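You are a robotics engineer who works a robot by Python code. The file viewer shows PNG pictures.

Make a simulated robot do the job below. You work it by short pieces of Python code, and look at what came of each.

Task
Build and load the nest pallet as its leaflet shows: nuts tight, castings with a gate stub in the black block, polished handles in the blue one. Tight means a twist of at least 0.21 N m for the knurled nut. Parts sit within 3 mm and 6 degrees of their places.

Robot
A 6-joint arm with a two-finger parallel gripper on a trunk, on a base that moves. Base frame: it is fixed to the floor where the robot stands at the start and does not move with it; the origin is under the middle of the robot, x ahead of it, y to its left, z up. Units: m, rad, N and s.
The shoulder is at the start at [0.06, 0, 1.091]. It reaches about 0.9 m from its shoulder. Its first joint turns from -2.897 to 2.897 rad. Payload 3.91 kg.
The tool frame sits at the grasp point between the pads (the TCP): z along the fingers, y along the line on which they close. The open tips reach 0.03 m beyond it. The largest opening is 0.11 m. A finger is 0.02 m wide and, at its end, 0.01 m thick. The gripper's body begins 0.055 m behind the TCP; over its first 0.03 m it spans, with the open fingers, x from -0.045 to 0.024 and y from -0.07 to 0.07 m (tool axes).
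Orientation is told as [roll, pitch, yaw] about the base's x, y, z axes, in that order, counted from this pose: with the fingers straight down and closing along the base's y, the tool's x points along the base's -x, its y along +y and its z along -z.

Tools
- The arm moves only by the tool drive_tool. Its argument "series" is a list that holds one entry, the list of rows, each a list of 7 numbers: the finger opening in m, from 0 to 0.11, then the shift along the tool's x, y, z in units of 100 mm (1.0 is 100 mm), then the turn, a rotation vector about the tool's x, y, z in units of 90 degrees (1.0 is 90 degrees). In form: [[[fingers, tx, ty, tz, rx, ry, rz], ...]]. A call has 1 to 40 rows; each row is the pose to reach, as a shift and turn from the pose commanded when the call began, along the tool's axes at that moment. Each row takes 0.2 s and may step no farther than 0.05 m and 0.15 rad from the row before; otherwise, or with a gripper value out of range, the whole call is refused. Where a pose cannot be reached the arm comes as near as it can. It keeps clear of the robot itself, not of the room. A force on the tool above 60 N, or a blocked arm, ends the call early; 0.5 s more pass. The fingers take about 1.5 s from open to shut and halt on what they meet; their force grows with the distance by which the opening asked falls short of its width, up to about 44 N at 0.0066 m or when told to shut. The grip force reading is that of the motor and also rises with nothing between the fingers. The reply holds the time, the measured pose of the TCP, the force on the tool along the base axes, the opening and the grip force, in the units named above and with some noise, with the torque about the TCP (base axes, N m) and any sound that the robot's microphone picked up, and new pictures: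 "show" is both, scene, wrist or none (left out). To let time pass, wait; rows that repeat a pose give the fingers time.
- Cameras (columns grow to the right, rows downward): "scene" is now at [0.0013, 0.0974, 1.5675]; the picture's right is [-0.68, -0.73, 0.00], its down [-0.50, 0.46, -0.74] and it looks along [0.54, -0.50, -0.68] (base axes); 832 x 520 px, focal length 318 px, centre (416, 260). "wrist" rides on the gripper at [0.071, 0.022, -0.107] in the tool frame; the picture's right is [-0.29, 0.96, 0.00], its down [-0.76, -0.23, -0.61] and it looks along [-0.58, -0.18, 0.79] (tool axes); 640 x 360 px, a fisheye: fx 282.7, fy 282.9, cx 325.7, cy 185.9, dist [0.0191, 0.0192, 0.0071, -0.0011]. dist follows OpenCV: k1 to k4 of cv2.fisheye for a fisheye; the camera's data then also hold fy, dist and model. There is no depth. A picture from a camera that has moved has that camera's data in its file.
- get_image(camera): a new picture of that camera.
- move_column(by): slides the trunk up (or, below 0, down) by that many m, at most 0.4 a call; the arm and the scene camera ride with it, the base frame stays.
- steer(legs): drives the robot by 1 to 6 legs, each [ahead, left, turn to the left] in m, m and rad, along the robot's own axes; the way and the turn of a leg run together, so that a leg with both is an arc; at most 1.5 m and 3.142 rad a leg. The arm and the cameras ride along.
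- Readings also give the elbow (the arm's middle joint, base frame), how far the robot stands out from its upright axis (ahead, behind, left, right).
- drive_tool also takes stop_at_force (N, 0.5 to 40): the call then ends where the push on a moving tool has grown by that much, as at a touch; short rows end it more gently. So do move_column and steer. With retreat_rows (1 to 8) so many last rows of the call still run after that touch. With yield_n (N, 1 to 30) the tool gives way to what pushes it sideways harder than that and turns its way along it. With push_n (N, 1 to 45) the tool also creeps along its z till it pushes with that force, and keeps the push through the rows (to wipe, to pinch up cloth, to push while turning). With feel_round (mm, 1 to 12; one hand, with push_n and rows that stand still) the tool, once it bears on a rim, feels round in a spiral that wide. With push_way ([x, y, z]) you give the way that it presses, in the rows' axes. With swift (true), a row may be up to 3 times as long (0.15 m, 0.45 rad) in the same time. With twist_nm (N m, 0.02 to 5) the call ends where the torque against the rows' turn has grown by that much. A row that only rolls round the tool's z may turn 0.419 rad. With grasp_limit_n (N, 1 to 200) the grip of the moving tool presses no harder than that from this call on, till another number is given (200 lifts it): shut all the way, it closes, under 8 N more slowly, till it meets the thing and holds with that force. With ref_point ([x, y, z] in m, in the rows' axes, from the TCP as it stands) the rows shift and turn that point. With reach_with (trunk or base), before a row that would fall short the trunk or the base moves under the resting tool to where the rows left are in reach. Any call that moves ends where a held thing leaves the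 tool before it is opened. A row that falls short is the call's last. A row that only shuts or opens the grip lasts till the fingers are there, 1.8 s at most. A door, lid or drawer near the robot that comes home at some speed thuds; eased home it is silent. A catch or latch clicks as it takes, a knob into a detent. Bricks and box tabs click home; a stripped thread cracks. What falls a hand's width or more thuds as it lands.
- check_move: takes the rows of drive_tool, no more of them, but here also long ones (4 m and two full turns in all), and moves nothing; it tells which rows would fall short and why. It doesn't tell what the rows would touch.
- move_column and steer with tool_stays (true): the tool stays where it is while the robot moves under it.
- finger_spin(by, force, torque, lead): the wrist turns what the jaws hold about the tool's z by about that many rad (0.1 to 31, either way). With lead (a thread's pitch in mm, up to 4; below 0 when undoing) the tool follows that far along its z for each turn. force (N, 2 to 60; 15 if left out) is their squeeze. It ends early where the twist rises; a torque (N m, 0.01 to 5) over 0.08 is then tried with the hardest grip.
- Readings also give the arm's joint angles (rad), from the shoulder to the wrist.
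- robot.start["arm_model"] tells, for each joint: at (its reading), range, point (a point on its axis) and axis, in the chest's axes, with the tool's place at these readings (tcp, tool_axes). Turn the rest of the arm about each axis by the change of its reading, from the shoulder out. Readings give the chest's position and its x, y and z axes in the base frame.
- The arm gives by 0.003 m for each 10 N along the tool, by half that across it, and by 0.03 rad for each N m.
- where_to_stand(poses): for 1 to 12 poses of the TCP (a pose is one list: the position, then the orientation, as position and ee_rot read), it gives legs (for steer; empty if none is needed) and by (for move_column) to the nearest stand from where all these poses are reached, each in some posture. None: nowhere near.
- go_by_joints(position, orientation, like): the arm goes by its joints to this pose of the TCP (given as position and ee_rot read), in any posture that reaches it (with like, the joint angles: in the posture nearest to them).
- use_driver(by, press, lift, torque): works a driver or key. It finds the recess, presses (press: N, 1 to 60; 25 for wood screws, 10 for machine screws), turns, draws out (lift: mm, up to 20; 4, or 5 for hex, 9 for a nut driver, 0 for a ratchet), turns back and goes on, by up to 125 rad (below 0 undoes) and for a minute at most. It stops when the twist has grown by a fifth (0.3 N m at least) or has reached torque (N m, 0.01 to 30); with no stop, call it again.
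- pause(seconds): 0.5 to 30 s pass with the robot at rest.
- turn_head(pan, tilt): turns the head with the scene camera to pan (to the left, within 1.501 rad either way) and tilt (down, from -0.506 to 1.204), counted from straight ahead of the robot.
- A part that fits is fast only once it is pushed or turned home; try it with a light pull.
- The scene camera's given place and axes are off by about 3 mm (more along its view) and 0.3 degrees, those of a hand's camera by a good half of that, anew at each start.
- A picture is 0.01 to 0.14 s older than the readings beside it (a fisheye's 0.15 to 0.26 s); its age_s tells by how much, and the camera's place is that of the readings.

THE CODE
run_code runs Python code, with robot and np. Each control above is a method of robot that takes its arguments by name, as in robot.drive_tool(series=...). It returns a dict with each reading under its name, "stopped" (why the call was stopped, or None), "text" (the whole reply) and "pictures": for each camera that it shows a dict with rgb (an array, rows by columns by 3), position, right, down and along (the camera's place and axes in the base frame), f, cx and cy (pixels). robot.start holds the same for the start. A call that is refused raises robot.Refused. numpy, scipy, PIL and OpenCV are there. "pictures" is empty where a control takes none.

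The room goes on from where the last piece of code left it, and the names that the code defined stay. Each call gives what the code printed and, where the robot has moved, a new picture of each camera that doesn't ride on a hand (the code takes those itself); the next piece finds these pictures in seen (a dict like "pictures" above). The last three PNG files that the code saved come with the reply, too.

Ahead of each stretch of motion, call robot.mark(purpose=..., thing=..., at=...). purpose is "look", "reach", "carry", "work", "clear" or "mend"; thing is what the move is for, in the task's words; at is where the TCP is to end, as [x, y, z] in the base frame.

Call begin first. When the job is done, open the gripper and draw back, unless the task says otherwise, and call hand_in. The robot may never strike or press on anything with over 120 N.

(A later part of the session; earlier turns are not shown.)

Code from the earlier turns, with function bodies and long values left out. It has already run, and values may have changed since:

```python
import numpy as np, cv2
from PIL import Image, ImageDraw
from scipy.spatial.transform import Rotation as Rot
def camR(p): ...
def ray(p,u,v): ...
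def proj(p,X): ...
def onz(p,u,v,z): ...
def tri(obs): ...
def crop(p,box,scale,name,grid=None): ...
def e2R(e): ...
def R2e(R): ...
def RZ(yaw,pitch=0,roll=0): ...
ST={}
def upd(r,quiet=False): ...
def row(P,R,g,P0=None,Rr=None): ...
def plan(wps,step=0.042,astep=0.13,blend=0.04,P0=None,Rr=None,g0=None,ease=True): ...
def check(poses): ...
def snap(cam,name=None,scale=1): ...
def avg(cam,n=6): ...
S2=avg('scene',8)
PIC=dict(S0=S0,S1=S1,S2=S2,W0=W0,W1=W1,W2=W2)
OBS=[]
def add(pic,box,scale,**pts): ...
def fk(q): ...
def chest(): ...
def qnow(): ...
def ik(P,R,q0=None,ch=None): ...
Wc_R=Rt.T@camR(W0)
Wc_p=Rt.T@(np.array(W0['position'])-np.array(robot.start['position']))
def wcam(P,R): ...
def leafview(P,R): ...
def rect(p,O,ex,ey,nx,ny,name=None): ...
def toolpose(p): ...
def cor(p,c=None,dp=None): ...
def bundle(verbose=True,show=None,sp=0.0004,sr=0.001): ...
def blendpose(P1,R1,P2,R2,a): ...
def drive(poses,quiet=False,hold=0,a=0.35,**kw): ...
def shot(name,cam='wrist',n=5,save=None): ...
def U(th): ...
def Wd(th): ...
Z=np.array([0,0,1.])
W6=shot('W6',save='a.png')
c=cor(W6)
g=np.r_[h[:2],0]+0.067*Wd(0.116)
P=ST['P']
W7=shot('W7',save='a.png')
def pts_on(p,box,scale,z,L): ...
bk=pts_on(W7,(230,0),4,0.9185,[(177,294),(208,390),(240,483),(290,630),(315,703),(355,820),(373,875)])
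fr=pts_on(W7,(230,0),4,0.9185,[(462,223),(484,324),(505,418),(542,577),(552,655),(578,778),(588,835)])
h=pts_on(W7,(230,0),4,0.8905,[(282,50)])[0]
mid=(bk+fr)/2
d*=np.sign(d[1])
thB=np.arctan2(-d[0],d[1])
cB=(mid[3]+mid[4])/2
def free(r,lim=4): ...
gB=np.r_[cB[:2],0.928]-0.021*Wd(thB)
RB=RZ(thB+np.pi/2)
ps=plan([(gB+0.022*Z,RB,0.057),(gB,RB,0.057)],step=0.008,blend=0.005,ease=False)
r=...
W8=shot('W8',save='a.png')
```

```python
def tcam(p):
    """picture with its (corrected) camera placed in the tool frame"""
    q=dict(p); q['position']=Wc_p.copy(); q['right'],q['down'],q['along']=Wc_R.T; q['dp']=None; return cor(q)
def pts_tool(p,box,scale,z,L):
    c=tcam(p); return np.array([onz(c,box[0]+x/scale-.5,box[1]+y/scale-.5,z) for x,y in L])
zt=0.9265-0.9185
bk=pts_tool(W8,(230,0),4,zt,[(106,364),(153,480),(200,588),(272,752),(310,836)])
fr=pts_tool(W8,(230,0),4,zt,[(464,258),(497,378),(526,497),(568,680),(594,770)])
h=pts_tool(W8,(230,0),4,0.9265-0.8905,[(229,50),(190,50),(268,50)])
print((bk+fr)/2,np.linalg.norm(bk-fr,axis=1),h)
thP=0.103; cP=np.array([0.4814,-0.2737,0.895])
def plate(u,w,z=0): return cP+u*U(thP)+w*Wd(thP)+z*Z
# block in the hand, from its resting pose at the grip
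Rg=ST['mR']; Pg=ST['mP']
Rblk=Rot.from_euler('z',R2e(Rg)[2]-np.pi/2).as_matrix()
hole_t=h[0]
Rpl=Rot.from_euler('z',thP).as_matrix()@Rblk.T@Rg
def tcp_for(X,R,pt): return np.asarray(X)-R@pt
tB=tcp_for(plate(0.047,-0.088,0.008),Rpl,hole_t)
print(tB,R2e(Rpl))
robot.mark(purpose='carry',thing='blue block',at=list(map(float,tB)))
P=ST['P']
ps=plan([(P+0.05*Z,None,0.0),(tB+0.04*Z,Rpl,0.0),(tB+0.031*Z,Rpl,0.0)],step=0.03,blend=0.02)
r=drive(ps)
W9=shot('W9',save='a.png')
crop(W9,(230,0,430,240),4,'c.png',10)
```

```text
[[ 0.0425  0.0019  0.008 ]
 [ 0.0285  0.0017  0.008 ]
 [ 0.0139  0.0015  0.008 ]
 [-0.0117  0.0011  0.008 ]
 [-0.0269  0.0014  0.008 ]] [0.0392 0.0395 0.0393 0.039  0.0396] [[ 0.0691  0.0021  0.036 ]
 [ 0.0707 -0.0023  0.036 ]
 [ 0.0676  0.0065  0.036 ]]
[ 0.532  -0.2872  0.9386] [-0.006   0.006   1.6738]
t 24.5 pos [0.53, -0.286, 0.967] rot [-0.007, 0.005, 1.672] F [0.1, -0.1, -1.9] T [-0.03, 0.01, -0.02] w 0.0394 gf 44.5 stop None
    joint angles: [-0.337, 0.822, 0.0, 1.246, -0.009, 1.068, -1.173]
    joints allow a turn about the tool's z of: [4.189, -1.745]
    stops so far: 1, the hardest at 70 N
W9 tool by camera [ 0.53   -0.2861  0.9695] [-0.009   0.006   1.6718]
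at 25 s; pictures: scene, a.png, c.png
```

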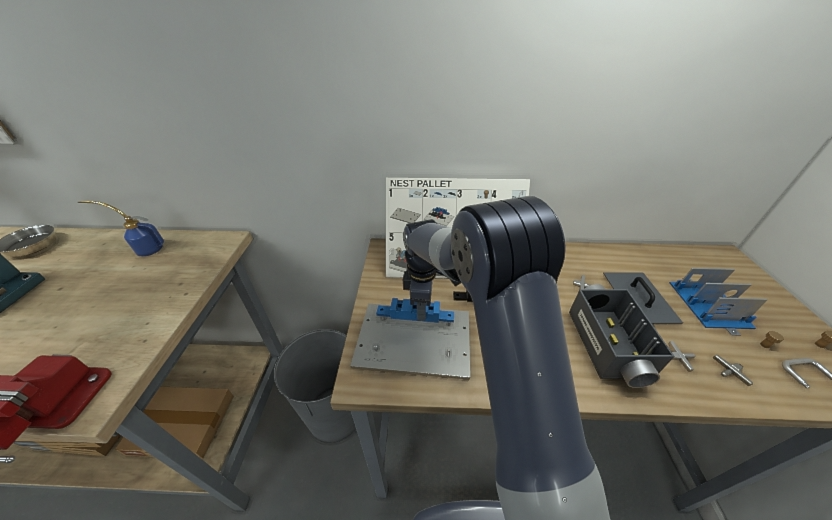

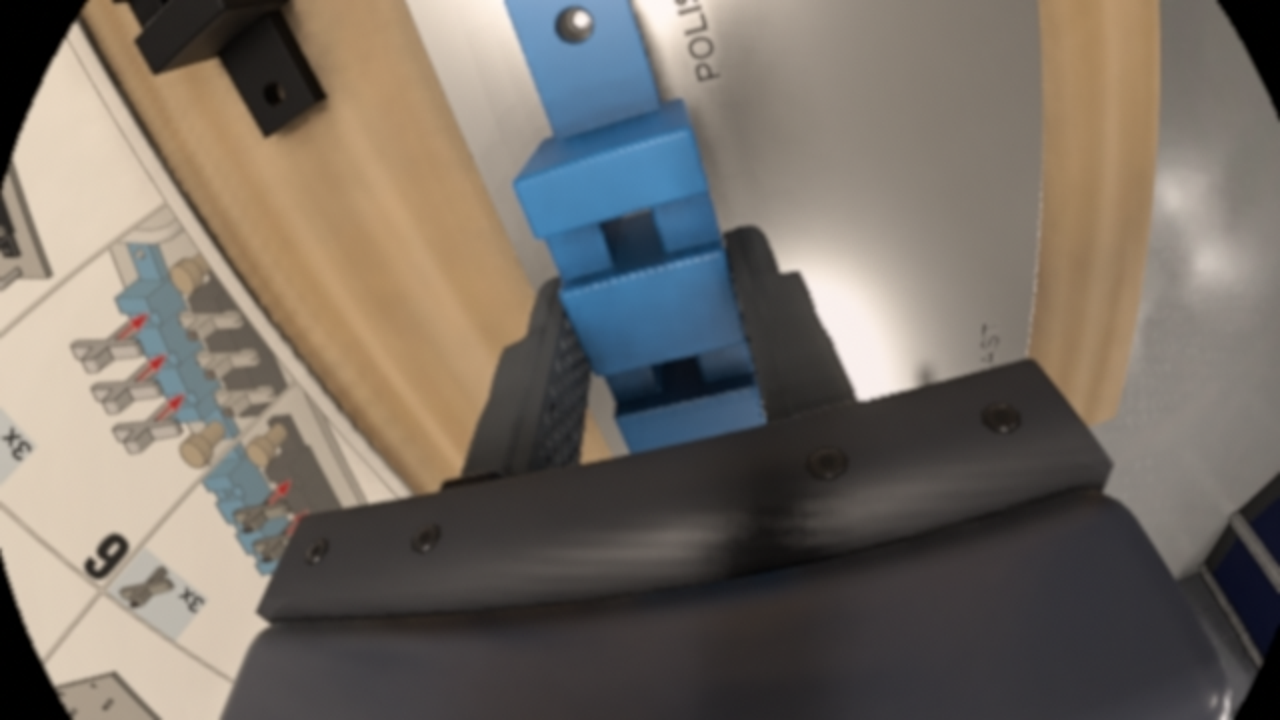

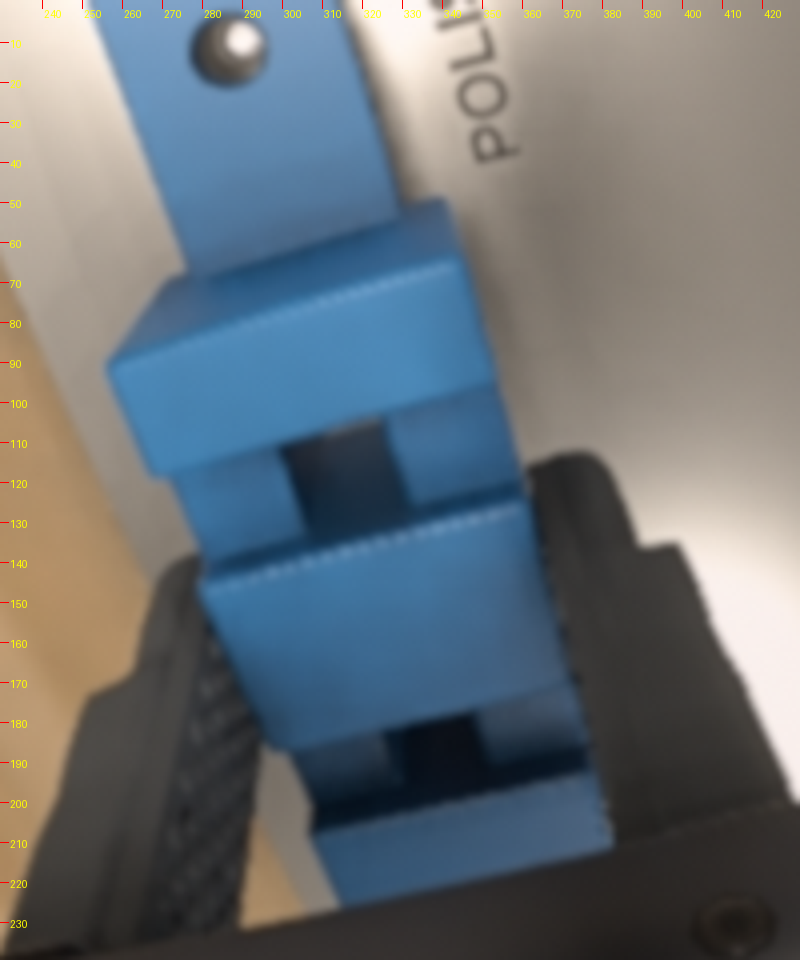

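```python
from scipy.ndimage import map_coordinates, gaussian_filter
def edge_pts(p,cam,A,B,n=12,rng=4.,sig=0.7):
    """subpixel strongest edge near projected segment A-B; returns pixel points"""
    img=[gaussian_filter(p['rgb'][...,i].astype(float),sig) for i in range(3)]
    A=np.asarray(A);B=np.asarray(B); out=[]
    for t in np.linspace(0,1,n):
        X=A+(B-A)*t; uv=proj(cam,X); d=proj(cam,X+(B-A)*0.01)-uv; d/=np.linalg.norm(d); nr=np.array([-d[1],d[0]])
        s=np.arange(-rng,rng+.01,.125)
        prof=np.array([np.mean([map_coordinates(im,((uv+d*k)[None]+s[:,None]*nr)[:,::-1].T,order=3,mode='nearest') for k in(-1,0,1)],0) for im in img]) if False else np.array([np.mean([map_coordinates(im,((uv+d*k)[None]+s[:,None]*nr)[:,::-1].T,order=1,mode='nearest') for k in(-1,0,1)],0) for im in img])
        g=np.linalg.norm(gaussian_filter(np.gradient(prof,axis=1),(0,4)),axis=0); i=np.argmax(g)
        if 0<i<len(s)-1: out.append(uv+s[i]*nr)
    return np.array(out)
def edge_line(p,cam,A,B,**k):
    e=edge_pts(p,cam,A,B,**k); X=np.array([onz(cam,*q,A[2]) for q in e]); m=X.mean(0); d=np.linalg.svd(X-m)[2][0]; d*=np.sign(d@(np.asarray(B)-A))
    res=(X-m)@np.array([-d[1],d[0],0]); return m,d,res.std(),len(e)
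c=cor(W9); P9,R9=toolpose(W9)
def ang(d): return np.arctan2(-d[0],d[1])
for nm,A,B in [('back',plate(0.098,-0.08),plate(0.098,0.0)),('front',plate(-0.098,-0.07),plate(-0.098,0.10))]:
    m,d,s,n=edge_line(W9,c,A,B,rng=5); print(nm,m,'u',(m-cP)@U(thP),'ang',ang(d),s,n)
T=lambda x,y,z:P9+R9@np.array([x,y,z])
for nm,A,B in [('ear b',T(0.070,-0.0125,0.036),T(0.046,-0.0125,0.036)),('ear f',T(0.066,0.016,0.036),T(0.046,0.016,0.036)),('top b',T(0.040,-0.018,0.008),T(0.031,-0.018,0.008)),('top b',T(0.011,-0.018,0.008),T(-0.009,-0.018,0.008)),('top b',T(-0.029,-0.018,0.008),T(-0.037,-0.018,0.008)),('top f',T(0.040,0.0215,0.008),T(0.031,0.0215,0.008)),('top f',T(0.011,0.021,0.008),T(-0.009,0.021,0.008)),('top f',T(-0.029,0.021,0.008),T(-0.04,0.021,0.008))]:
    m,d,s,n=edge_line(W9,c,A,B,rng=3); print(nm,R9.T@(m-P9),'u',(m-cP)@U(thP),'ang',ang(d),s,n)
for z in (0.907,0.910,0.913):
    X=onz(c,230+241/4-.5,39/4-.5,z); print('pin',z,X,R9.T@(X-P9))
X=T(*hole_t); print('hole',X)
```

```text
back [ 0.5828 -0.3034  0.895 ] u 0.0978549885744247 ang 0.0941705682938731 0.00014160218038524654 12
front [ 0.3805 -0.2685  0.895 ] u -0.0998787362499091 ang 0.11775869210247149 0.0008330445435486259 12
ear b [ 0.058  -0.0121  0.0359] u 0.059342141968032426 ang 0.09262007772946698 1.8100826123689872e-05 12
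ear f [0.0487 0.0157 0.0359] u 0.03159070713869755 ang 0.05690941983641069 1.6347335498333228e-05 4
top b [ 0.0355 -0.0182  0.008 ] u 0.06521037337930813 ang 0.10260256976745734 2.15333253726016e-08 12
top b [ 0.001  -0.0181  0.0079] u 0.06519394303535979 ang 0.1198490964494423 0.00012391418710393633 12
top b [-0.0332 -0.0187  0.008 ] u 0.0659198054602915 ang 0.10024144179726259 3.000730787166902e-08 12
top f [0.0355 0.0216 0.008 ] u 0.02549134787926676 ang 0.10732976205916687 2.8696308365910387e-05 12
top f [0.001  0.0207 0.0079] u 0.026442333677976798 ang 0.08466748280529396 0.0001585506978683205 12
top f [-0.0345  0.0216  0.008 ] u 0.025538583237623813 ang 0.1385214837414492 0.000118091633288016 12
pin 0.907 [ 0.537 -0.356  0.907] [0.0699 0.0006 0.0629]
pin 0.91 [ 0.5366 -0.356   0.91  ] [0.0699 0.001  0.0599]
pin 0.913 [ 0.5362 -0.356   0.913 ] [0.0699 0.0013 0.0569]
hole [ 0.5352 -0.3552  0.9339]
at 25 s; pictures: none, as the robot has not moved
```

```python
P=ST['P']+0.0013*U(thP)-0.0009*Wd(thP); R=ST['R']
ps=[(P-0.002*Z,R,0.0)]+[(P-(0.002+0.004*i)*Z,R,0.0) for i in range(1,9)]
print(ps[-1][0])
r=drive(ps,stop_at_force=6)
W10=shot('W10',save='a.png')
```

```text
[ 0.5327 -0.2876  0.9347]
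t 25.9 pos [0.5319, -0.2868, 0.9629] rot [-0.007, -0.003, 1.672] F [0.0, 0.6, -1.5] T [0.14, 0.02, 0.0] w 0.0394 gf 43.8 stop stopped in row 4: the force on the tool changed by as much as was asked; the commanded pose now lies on the row's line, as far along as the tool got
    joint angles: [-0.328, 0.831, 0.0, 1.248, 0.002, 1.052, -1.187]
    joints allow a turn about the tool's z of: [4.189, -1.745]
    stops so far: 1, the hardest at 70 N
    stopped in row 4: the force on the tool changed by as much as was asked; the commanded pose now lies on the row's line, as far along as the tool got
W10 tool by camera [ 0.5326 -0.2877  0.9629] [-0.0103 -0.0043  1.6719]
at 26 s; pictures: scene, a.png
```

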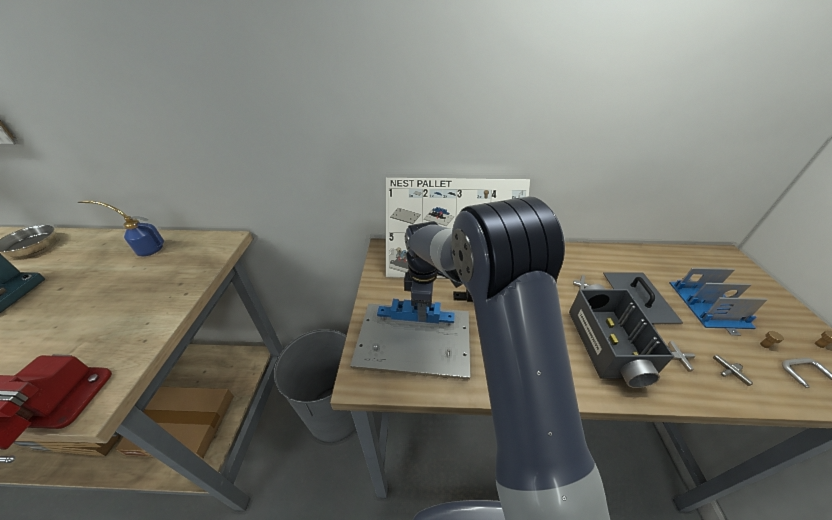

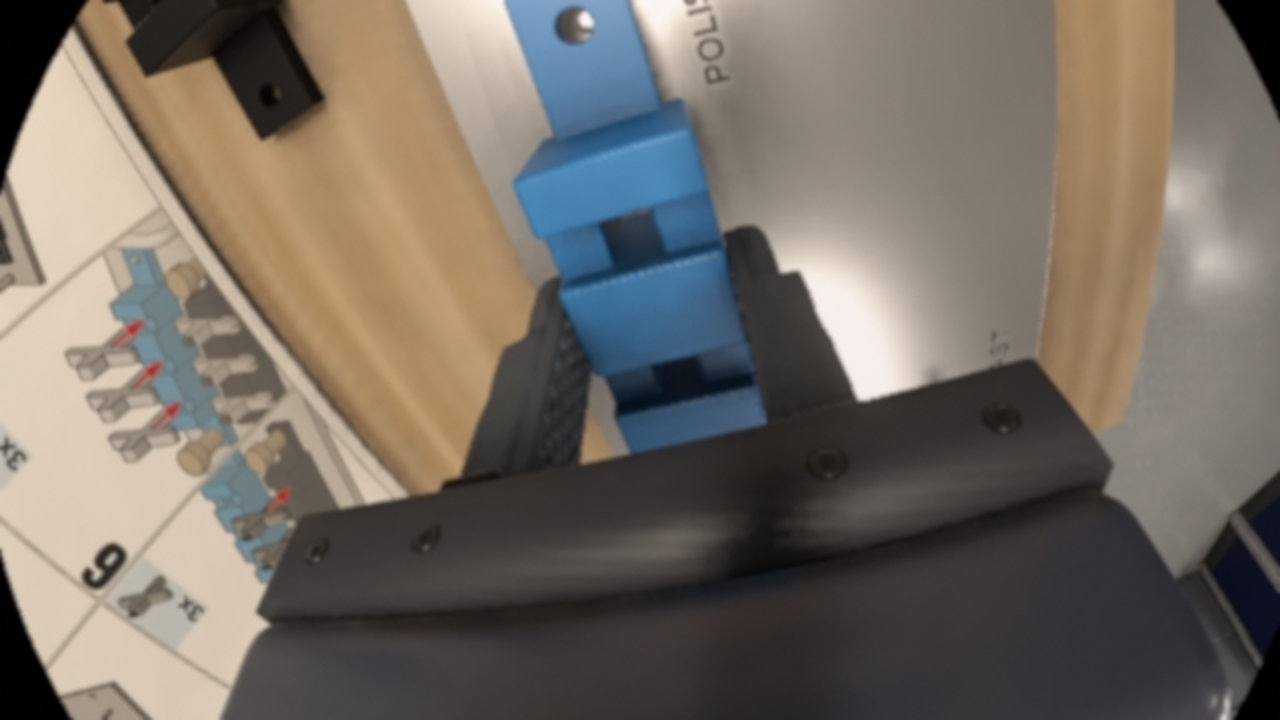

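```python
S5=shot('S5','scene',10)
a=crop(S2,(366,295,406,330),18,'a.png',5); b=crop(S5,(366,295,406,330),18,'b.png',5)
M=Image.new('RGB',(1440,630)); M.paste(a,(0,0)); M.paste(b,(720,0)); M.save('a.png')
crop(W10,(265,0,315,30),16,'b.png',5)
crop(S5,(366,285,476,345),12,'c.png',5)
print(S2['position'],S5['position'],S2['along'],S5['along'])
c=cor(W10); P9,R9=toolpose(W10)
T=lambda x,y,z:P9+R9@np.array([x,y,z])
for nm,A,B in [('back',plate(0.098,-0.08),plate(0.098,-0.04)),('back',plate(0.098,-0.04),plate(0.098,0.0)),('front',plate(-0.098,-0.07),plate(-0.098,0.0)),('front',plate(-0.098,0.0),plate(-0.098,0.10))]:
    m,d,s,n=edge_line(W10,c,A,B,rng=5); print(nm,m,'u',(m-cP)@U(thP),'ang',ang(d),s,n)
```

```text
[ 0.0045 -0.3872  1.5713] [ 0.005  -0.3851  1.571 ] [ 0.7471  0.1579 -0.6457] [ 0.7469  0.1571 -0.6461]
back [ 0.5845 -0.3234  0.895 ] u 0.09745009023432635 ang 0.09826689888990944 5.446226804118977e-05 12
back [ 0.5809 -0.2854  0.895 ] u 0.09774014663748032 ang 0.08667630830622809 0.0004138965362600136 11
front [ 0.3876 -0.3186  0.895 ] u -0.09794242289305186 ang 0.09908359068663385 0.00035126165827996977 12
front [ 0.3787 -0.2377  0.895 ] u -0.09847087500986629 ang 0.07906182049710997 0.0008731938886592544 11
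at 26 s; pictures: a.png, b.png, c.png
```

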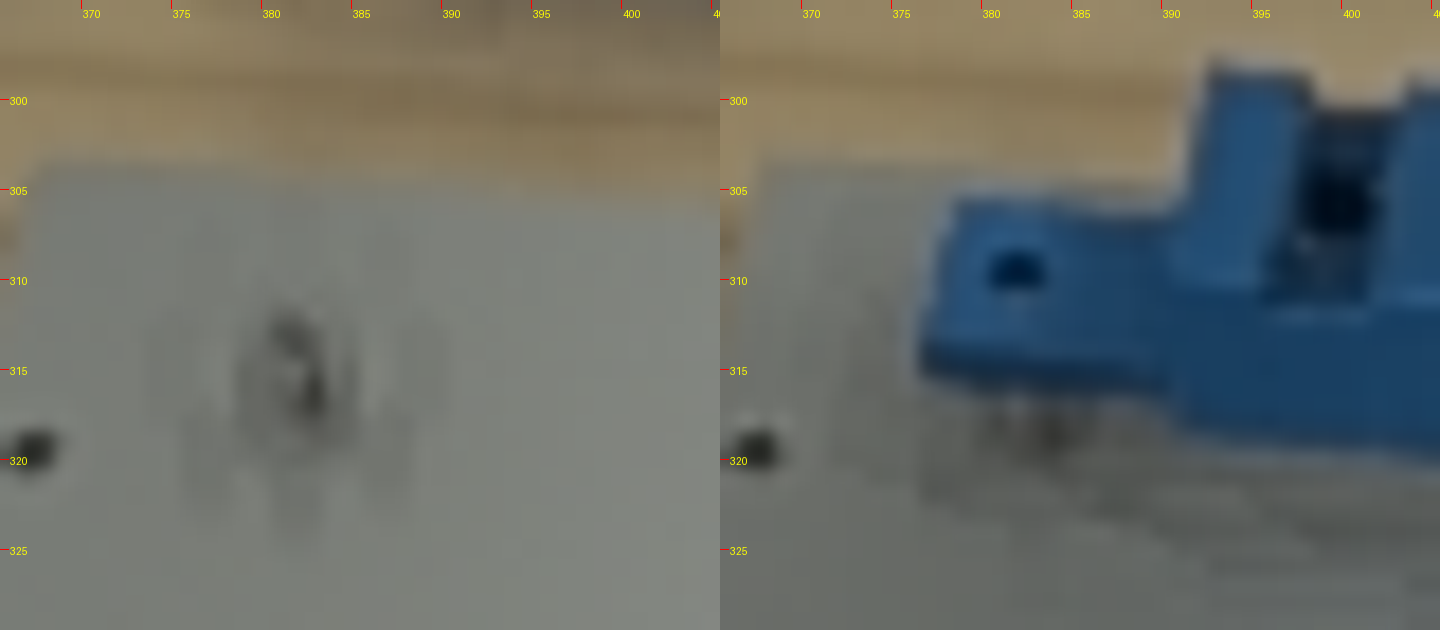

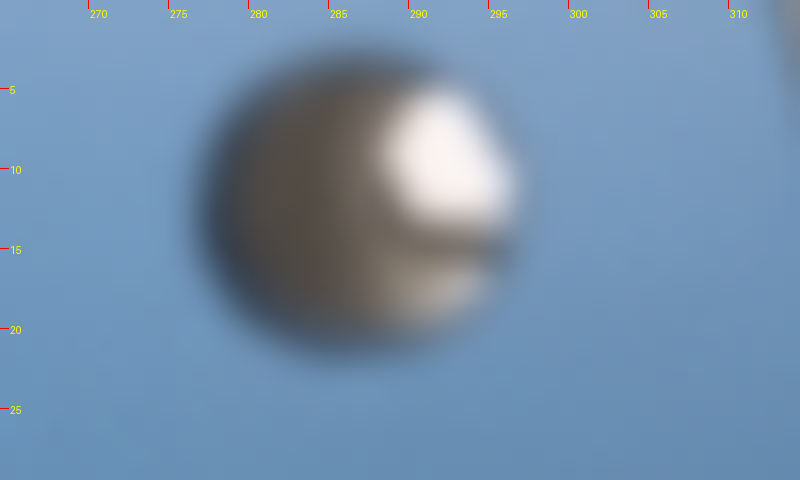

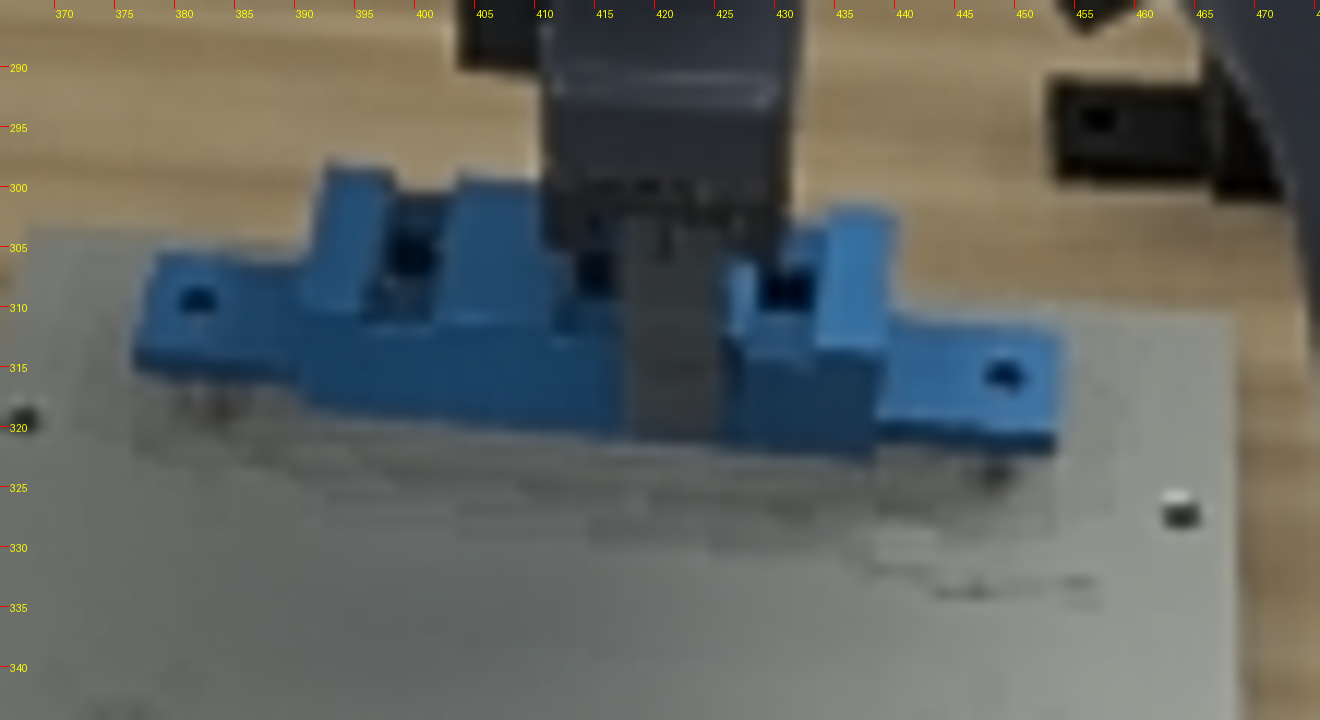

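```python
def uw(X): 
    X=np.asarray(X); return np.stack([(X-cP)@U(thP),(X-cP)@Wd(thP),X[...,2]],-1)
S5['dp']=S2.get('dp'); c5=cor(S5)
for nm,q,z in [('earL',(382.0,309.5),0.9275),('earR',(449.2,315.8),0.927),('hBL',(367.4,319.4),0.895),('hBR',(463.9,327.1),0.895)]: print(nm,uw(onz(c5,*q,z)))
for z in (0.907,0.910,0.913):
    X=onz(c,292.8,9.7,z); print('pin',z,uw(X),R9.T@(X-P9))
print('near hole',uw(T(0.0691,0.0021,0.044)),'far hole',uw(T(-0.107,0.0005,0.044)),uw(T(-0.107,0.0021,0.044)))
add('W9',(230,0),4,pinBR=(241,39)); OBS.append(('W10','pinBR',292.8,9.7))
print(tri([(cor(PIC[o[0]]),o[2],o[3]) for o in OBS if o[1]=='pinBR']))
# stud as seen in W7
crop(W7,(450,140,500,195),14,'a.png',5)
```

```text
earL [0.0513 0.0885 0.9275]
earR [ 0.0482 -0.0878  0.927 ]
hBL [0.0405 0.1287 0.895 ]
hBR [ 0.0408 -0.1284  0.895 ]
pin 0.907 [ 0.047  -0.0881  0.907 ] [0.0691 0.003  0.0556]
pin 0.91 [ 0.0466 -0.0881  0.91  ] [0.0691 0.0033 0.0526]
pin 0.913 [ 0.0462 -0.0882  0.913 ] [0.0692 0.0036 0.0496]
near hole [ 0.0477 -0.0881  0.9186] far hole [0.0496 0.088  0.9194] [0.048  0.088  0.9194]
(array([ 0.537 , -0.3563,  0.9071]), [array([-0.1, -0. ]), array([0.1, 0.2]), array([-0.2,  0.1]), array([-0.2,  0.1]), array([-0. ,  0.2]), array([-0.2, -0.6]), array([0.3, 0.3])])
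at 26 s; pictures: a.png
```

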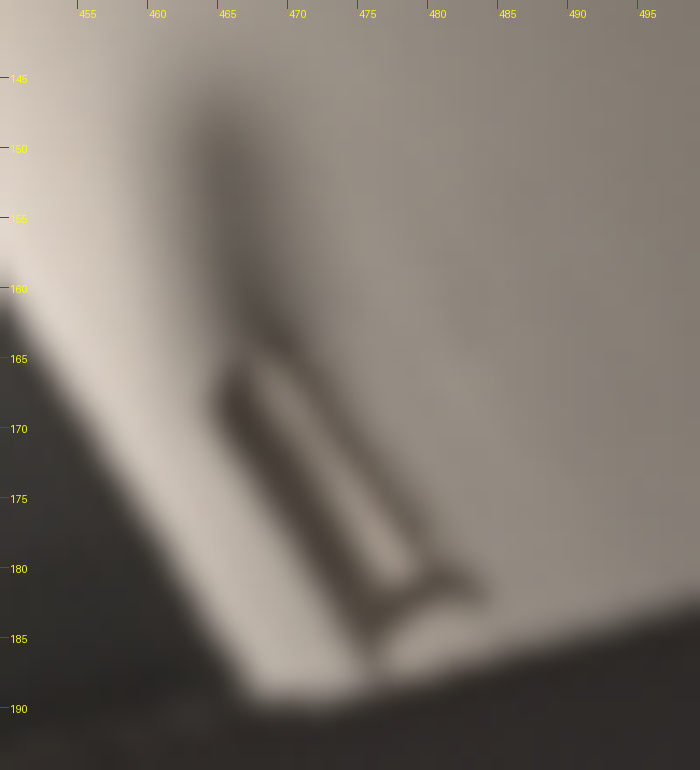

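```python
def rz(a): return Rot.from_euler('z',a).as_matrix()
P=ST['P']-0.0015*U(thP); R=rz(0.012)@ST['R']
ps=[(P+0.001*Z,R,0.0),(P+0.0005*Z,R,0.0)]+[(P-(0.004*i)*Z,R,0.0) for i in range(1,8)]
r=drive(ps,stop_at_force=6)
W11=shot('W11',save='a.png')
```

```text
t 28.3 pos [0.53, -0.2871, 0.9407] rot [-0.006, 0.008, 1.681] F [0.2, 2.0, -0.7] T [-0.09, -0.02, 0.03] w 0.0394 gf 43.7 stop stopped in row 9: the force on the tool changed by as much as was asked; the commanded pose now lies on the row's line, as far along as the tool got
    joint angles: [-0.333, 0.866, 0.0, 1.264, -0.01, 1.007, -1.185]
    joints allow a turn about the tool's z of: [4.189, -1.745]
    stops so far: 1, the hardest at 70 N
    stopped in row 9: the force on the tool changed by as much as was asked; the commanded pose now lies on the row's line, as far along as the tool got
W11 tool by camera [ 0.5311 -0.2875  0.9412] [-0.0083  0.0078  1.681 ]
at 28 s; pictures: scene, a.png
```

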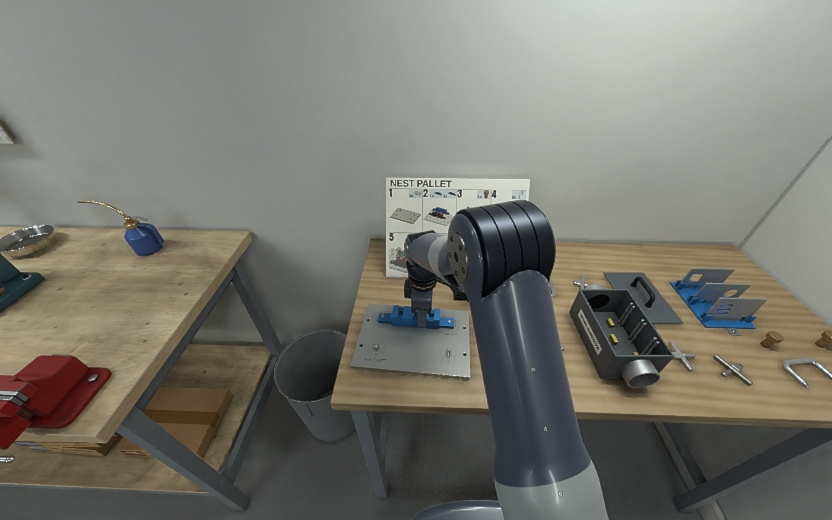

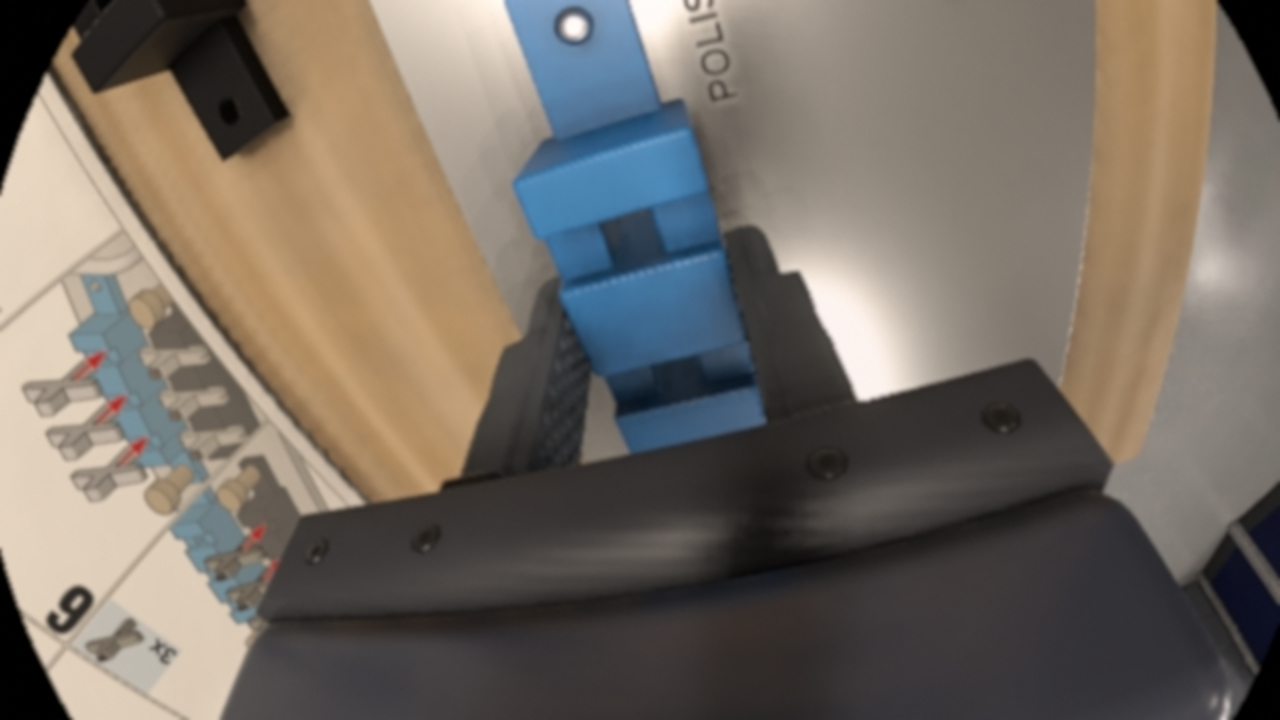

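```python
P=ST['P']; R=ST['R']
robot.mark(purpose='clear',thing='blue block',at=list(map(float,P+0.045*Z)))
r=drive([(P,R,0.06)],quiet=True)
thK=0.167; cK=np.array([0.6673,-0.4537,0]); RK=RZ(thK+np.pi/2)
gK=cK+0.927*Z-0.021*Wd(thK)
robot.mark(purpose='reach',thing='black block',at=list(map(float,gK)))
ps=plan([(P+0.055*Z,None,0.06),(gK+0.065*Z,RK,0.062),(gK+0.036*Z,RK,0.062)],step=0.04,blend=0.025)
r=drive(ps)
W12=shot('W12',save='a.png')
crop(W12,(230,0,430,240),4,'c.png',10)
S6=shot('S6','scene',8); crop(S6,(345,285,476,385),10,'b.png',10)
```

```text
t 31.5 pos [0.6739, -0.4764, 0.9632] rot [0.004, -0.005, 1.738] F [-0.8, -0.2, -0.8] T [0.0, -0.01, -0.02] w 0.0624 gf 0.1 stop None
    joint angles: [0.061, 1.052, 0.0, 0.822, 0.005, 1.269, -1.642]
    joints allow a turn about the tool's z of: [4.538, -1.222]
    stops so far: 1, the hardest at 70 N
W12 tool by camera [ 0.674  -0.4752  0.9622] [ 0.0035 -0.0027  1.7364]
at 32 s; pictures: scene, a.png, c.png, b.png
```

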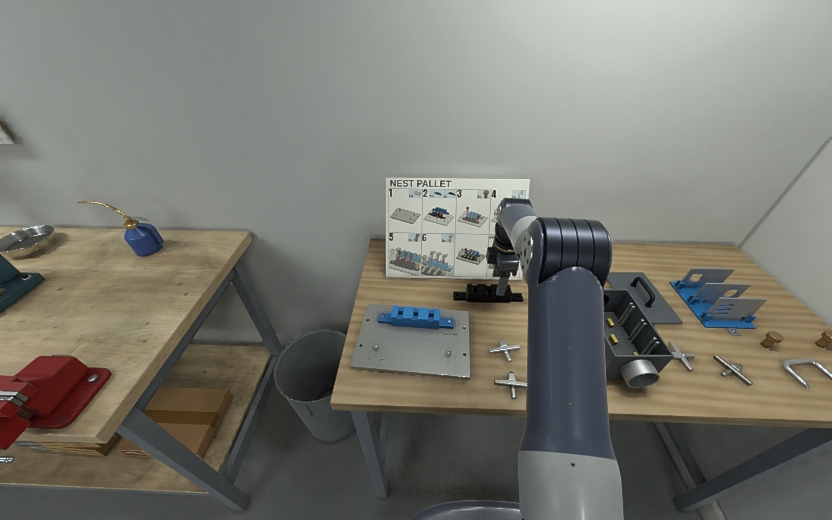

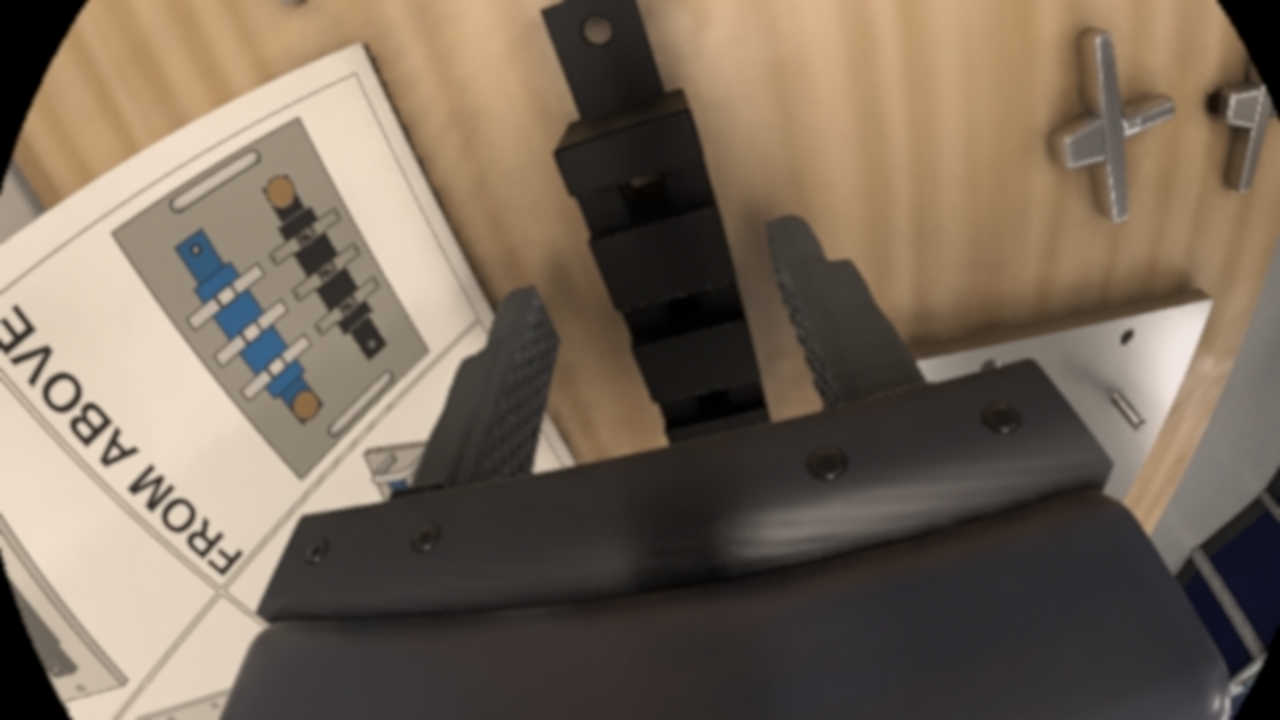

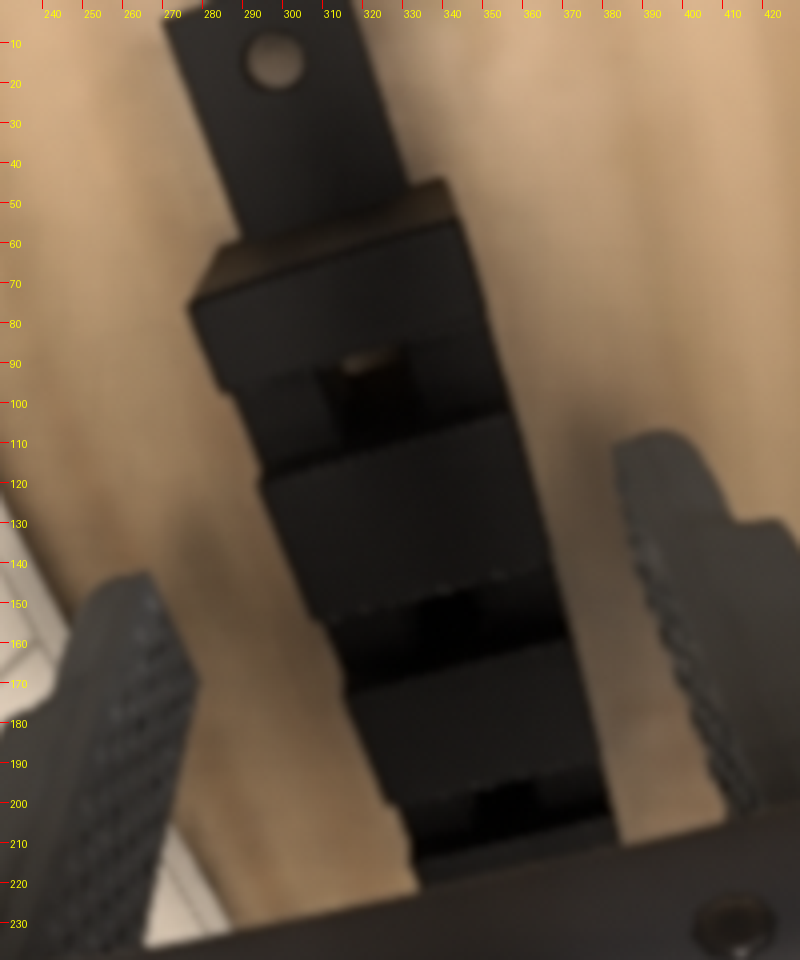

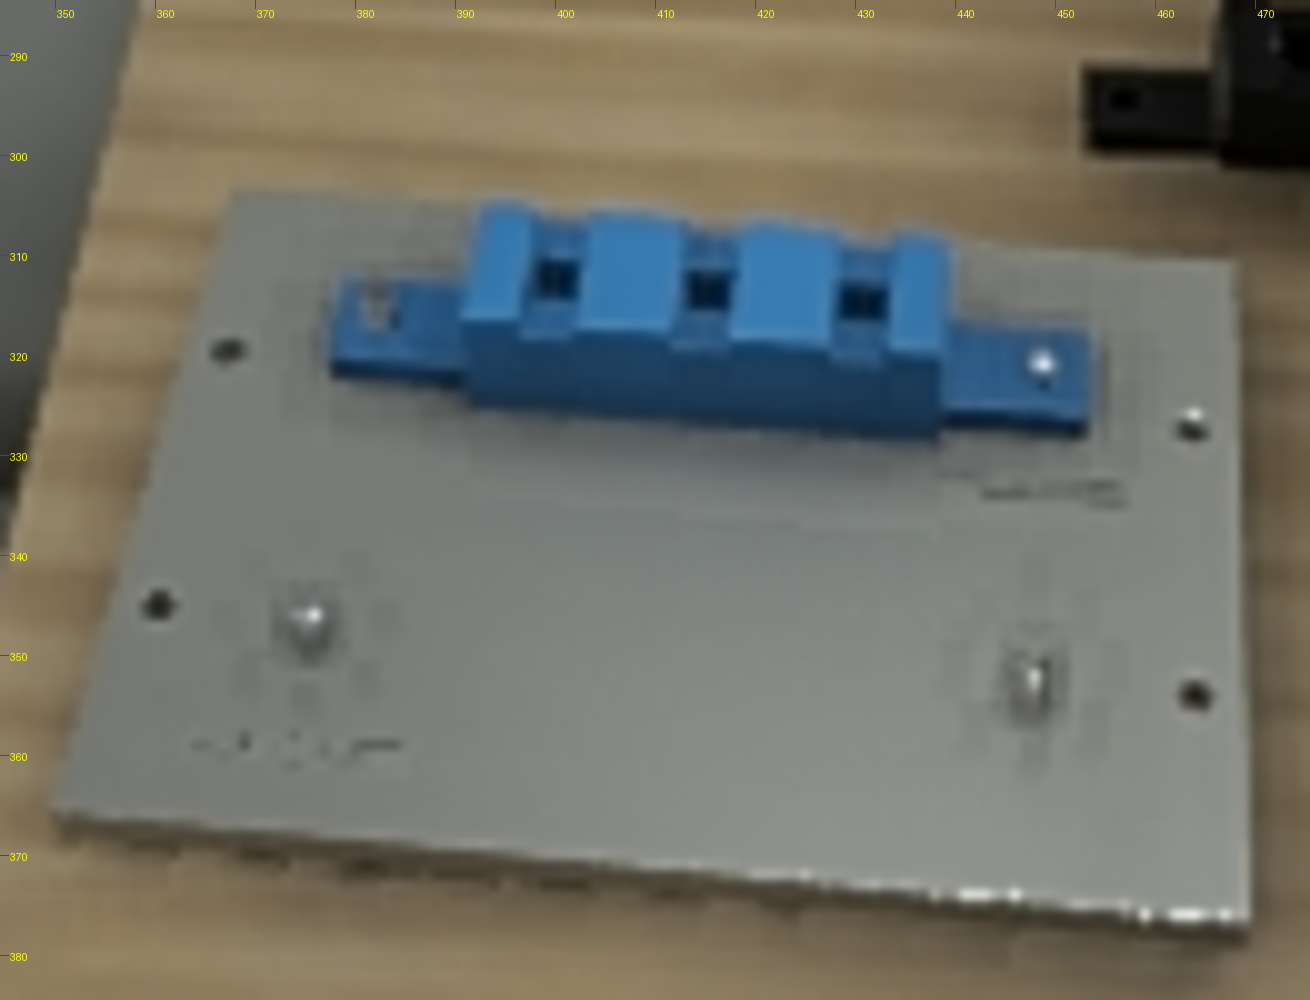

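```python
bk=pts_on(W12,(230,0),4,0.9185,[(187,308),(220,394),(257,485),(311,622),(342,695),(385,805),(408,863)])
fr=pts_on(W12,(230,0),4,0.9185,[(460,217),(485,313),(512,411),(551,565),(568,633),(600,762),(613,815)])
h=pts_on(W12,(230,0),4,0.8905,[(273,60)])[0]
mid=(bk+fr)/2; print(np.linalg.norm(bk-fr,axis=1),h)
d=np.linalg.svd(mid[:,:2]-mid[:,:2].mean(0))[2][0]; d*=np.sign(d[1]); thK=np.arctan2(-d[0],d[1]); cK=(mid[3]+mid[4])/2
print(thK,cK,(mid-cK)@Wd(thK),(h-cK)@Wd(thK),(h-cK)@U(thK))
assert abs(thK-0.167)<0.03 and np.linalg.norm(cK[:2]-[0.6673,-0.4537])<0.005
RK=RZ(thK+np.pi/2+0.005); gK=np.r_[cK[:2],0.926]-0.021*Wd(thK)+0.001*U(thK)
robot.mark(purpose='reach',thing='black block',at=list(map(float,gK)))
ps=plan([(gK+0.022*Z,RK,0.06),(gK,RK,0.06)],step=0.008,blend=0.005,ease=False)
r=drive(ps,stop_at_force=8)
if free(r):
    r=drive([(gK,RK,0.0)],hold=1)
W13=shot('W13',save='a.png')
crop(W13,(230,0,430,240),4,'c.png',10)
```

```text
[0.0385 0.0383 0.0382 0.0382 0.0379 0.0383 0.0385] [ 0.6816 -0.5399  0.8905]
0.16731634364904724 [ 0.6671 -0.454   0.9185] [-0.0606 -0.0471 -0.0321 -0.0069  0.0069  0.0329  0.0466] -0.08715342981802561 -5.145815656981192e-05
t 33.4 pos [0.6711, -0.4758, 0.9237] rot [-0.005, -0.003, 1.746] F [0.0, 0.7, -1.1] T [0.01, -0.02, -0.02] w 0.0603 gf 0.1 stop None
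    joint angles: [0.059, 1.093, 0.0, 0.864, 0.005, 1.18, -1.649]
    joints allow a turn about the tool's z of: [4.538, -1.222]
    stops so far: 1, the hardest at 70 N
t 34.7 pos [0.6723, -0.4753, 0.9247] rot [-0.003, -0.003, 1.746] F [0.3, -0.8, -0.5] T [0.1, 0.01, -0.01] w 0.0394 gf 43.6 stop None
    joint angles: [0.059, 1.094, 0.0, 0.859, 0.005, 1.187, -1.649]
    joints allow a turn about the tool's z of: [4.538, -1.222]
    stops so far: 1, the hardest at 70 N
W13 tool by camera [ 0.6737 -0.4744  0.9252] [-0.0017 -0.0025  1.7449]
at 35 s; pictures: scene, a.png, c.png
```

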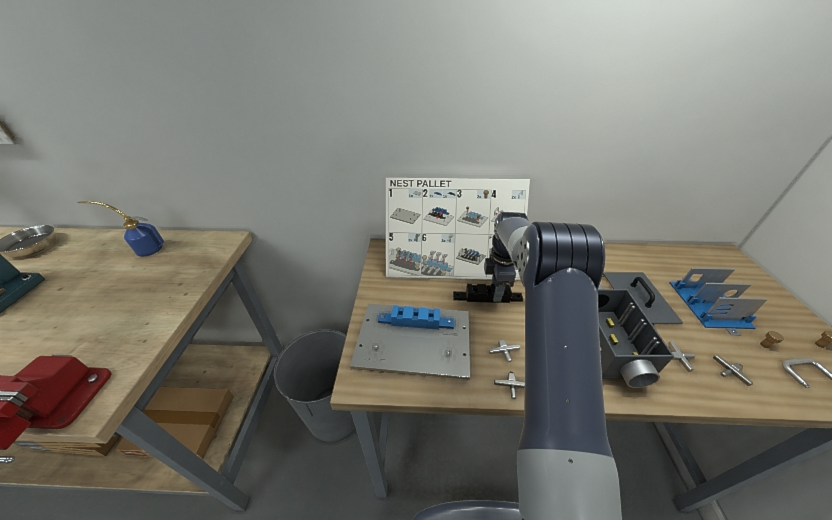

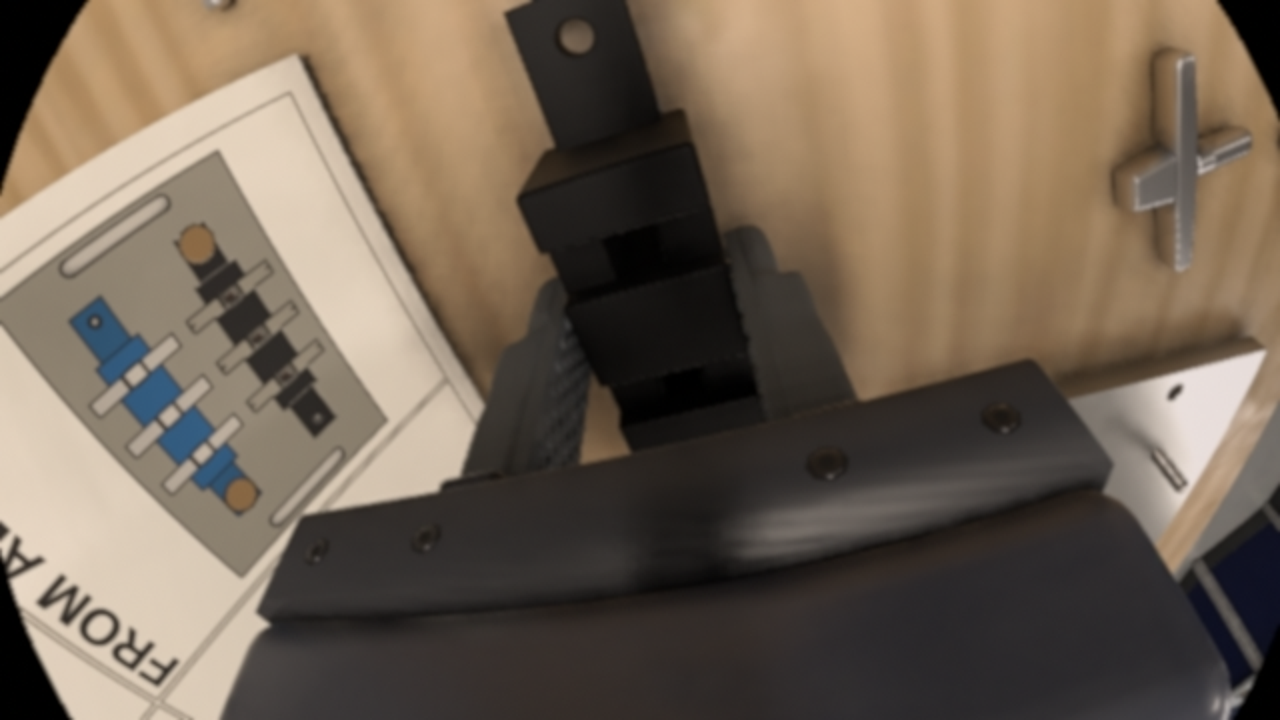

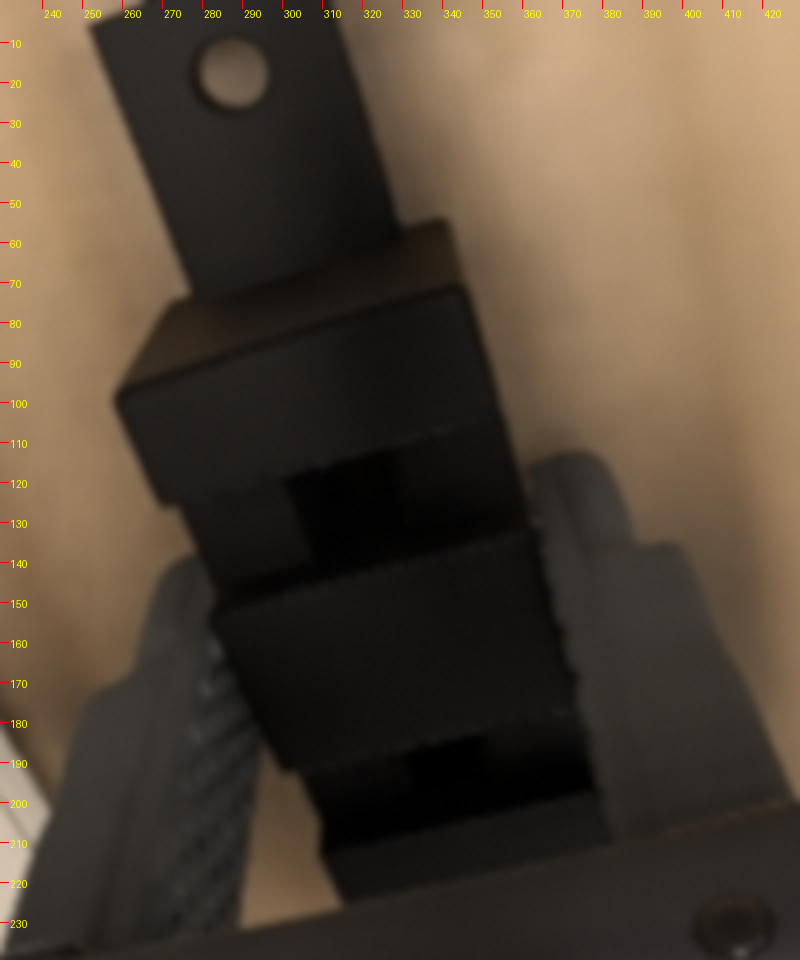

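```python
zt=0.925-0.9185
bk=pts_tool(W13,(230,0),4,zt,[(112,399),(162,508),(210,612),(283,773),(318,856)])
fr=pts_tool(W13,(230,0),4,zt,[(468,284),(503,405),(535,527),(577,700),(598,788)])
hole_t=pts_tool(W13,(230,0),4,0.925-0.8905,[(229,74)])[0]
print((bk+fr)/2,hole_t)
Rg=ST['mR']; Rpl=rz(1.682-R2e(Rg)[2])@Rg
tK=tcp_for(plate(-0.047,-0.088,0.0095),Rpl,hole_t); print(tK)
robot.mark(purpose='carry',thing='black block',at=list(map(float,tK)))
P=ST['P']
ps=plan([(P+0.07*Z,None,0.0),(tK+0.058*Z,Rpl,0.0),(tK+0.030*Z,Rpl,0.0)],step=0.036,blend=0.025)
r=drive(ps)
W14=shot('W14',save='a.png')
crop(W14,(265,0,315,36),16,'b.png',5)
S7=shot('S7','scene',8); crop(S7,(350,295,476,385),10,'c.png',5)
```

```text
[[ 0.0396  0.0016  0.0065]
 [ 0.0258  0.0017  0.0065]
 [ 0.011   0.0018  0.0065]
 [-0.0141  0.0017  0.0065]
 [-0.0291  0.0015  0.0065]] [0.0664 0.0014 0.0345]
[ 0.4376 -0.3001  0.9392]
t 37.7 pos [0.4369, -0.2983, 0.9695] rot [-0.006, -0.001, 1.684] F [0.1, 0.2, -1.5] T [-0.04, 0.01, 0.0] w 0.0394 gf 43.9 stop None
    joint angles: [-0.408, 0.632, 0.0, 1.588, -0.002, 0.916, -1.117]
    joints allow a turn about the tool's z of: [4.014, -1.745]
    stops so far: 1, the hardest at 70 N
W14 tool by camera [ 0.4377 -0.2994  0.9701] [-0.0062  0.0005  1.6848]
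at 38 s; pictures: scene, a.png, b.png, c.png
```

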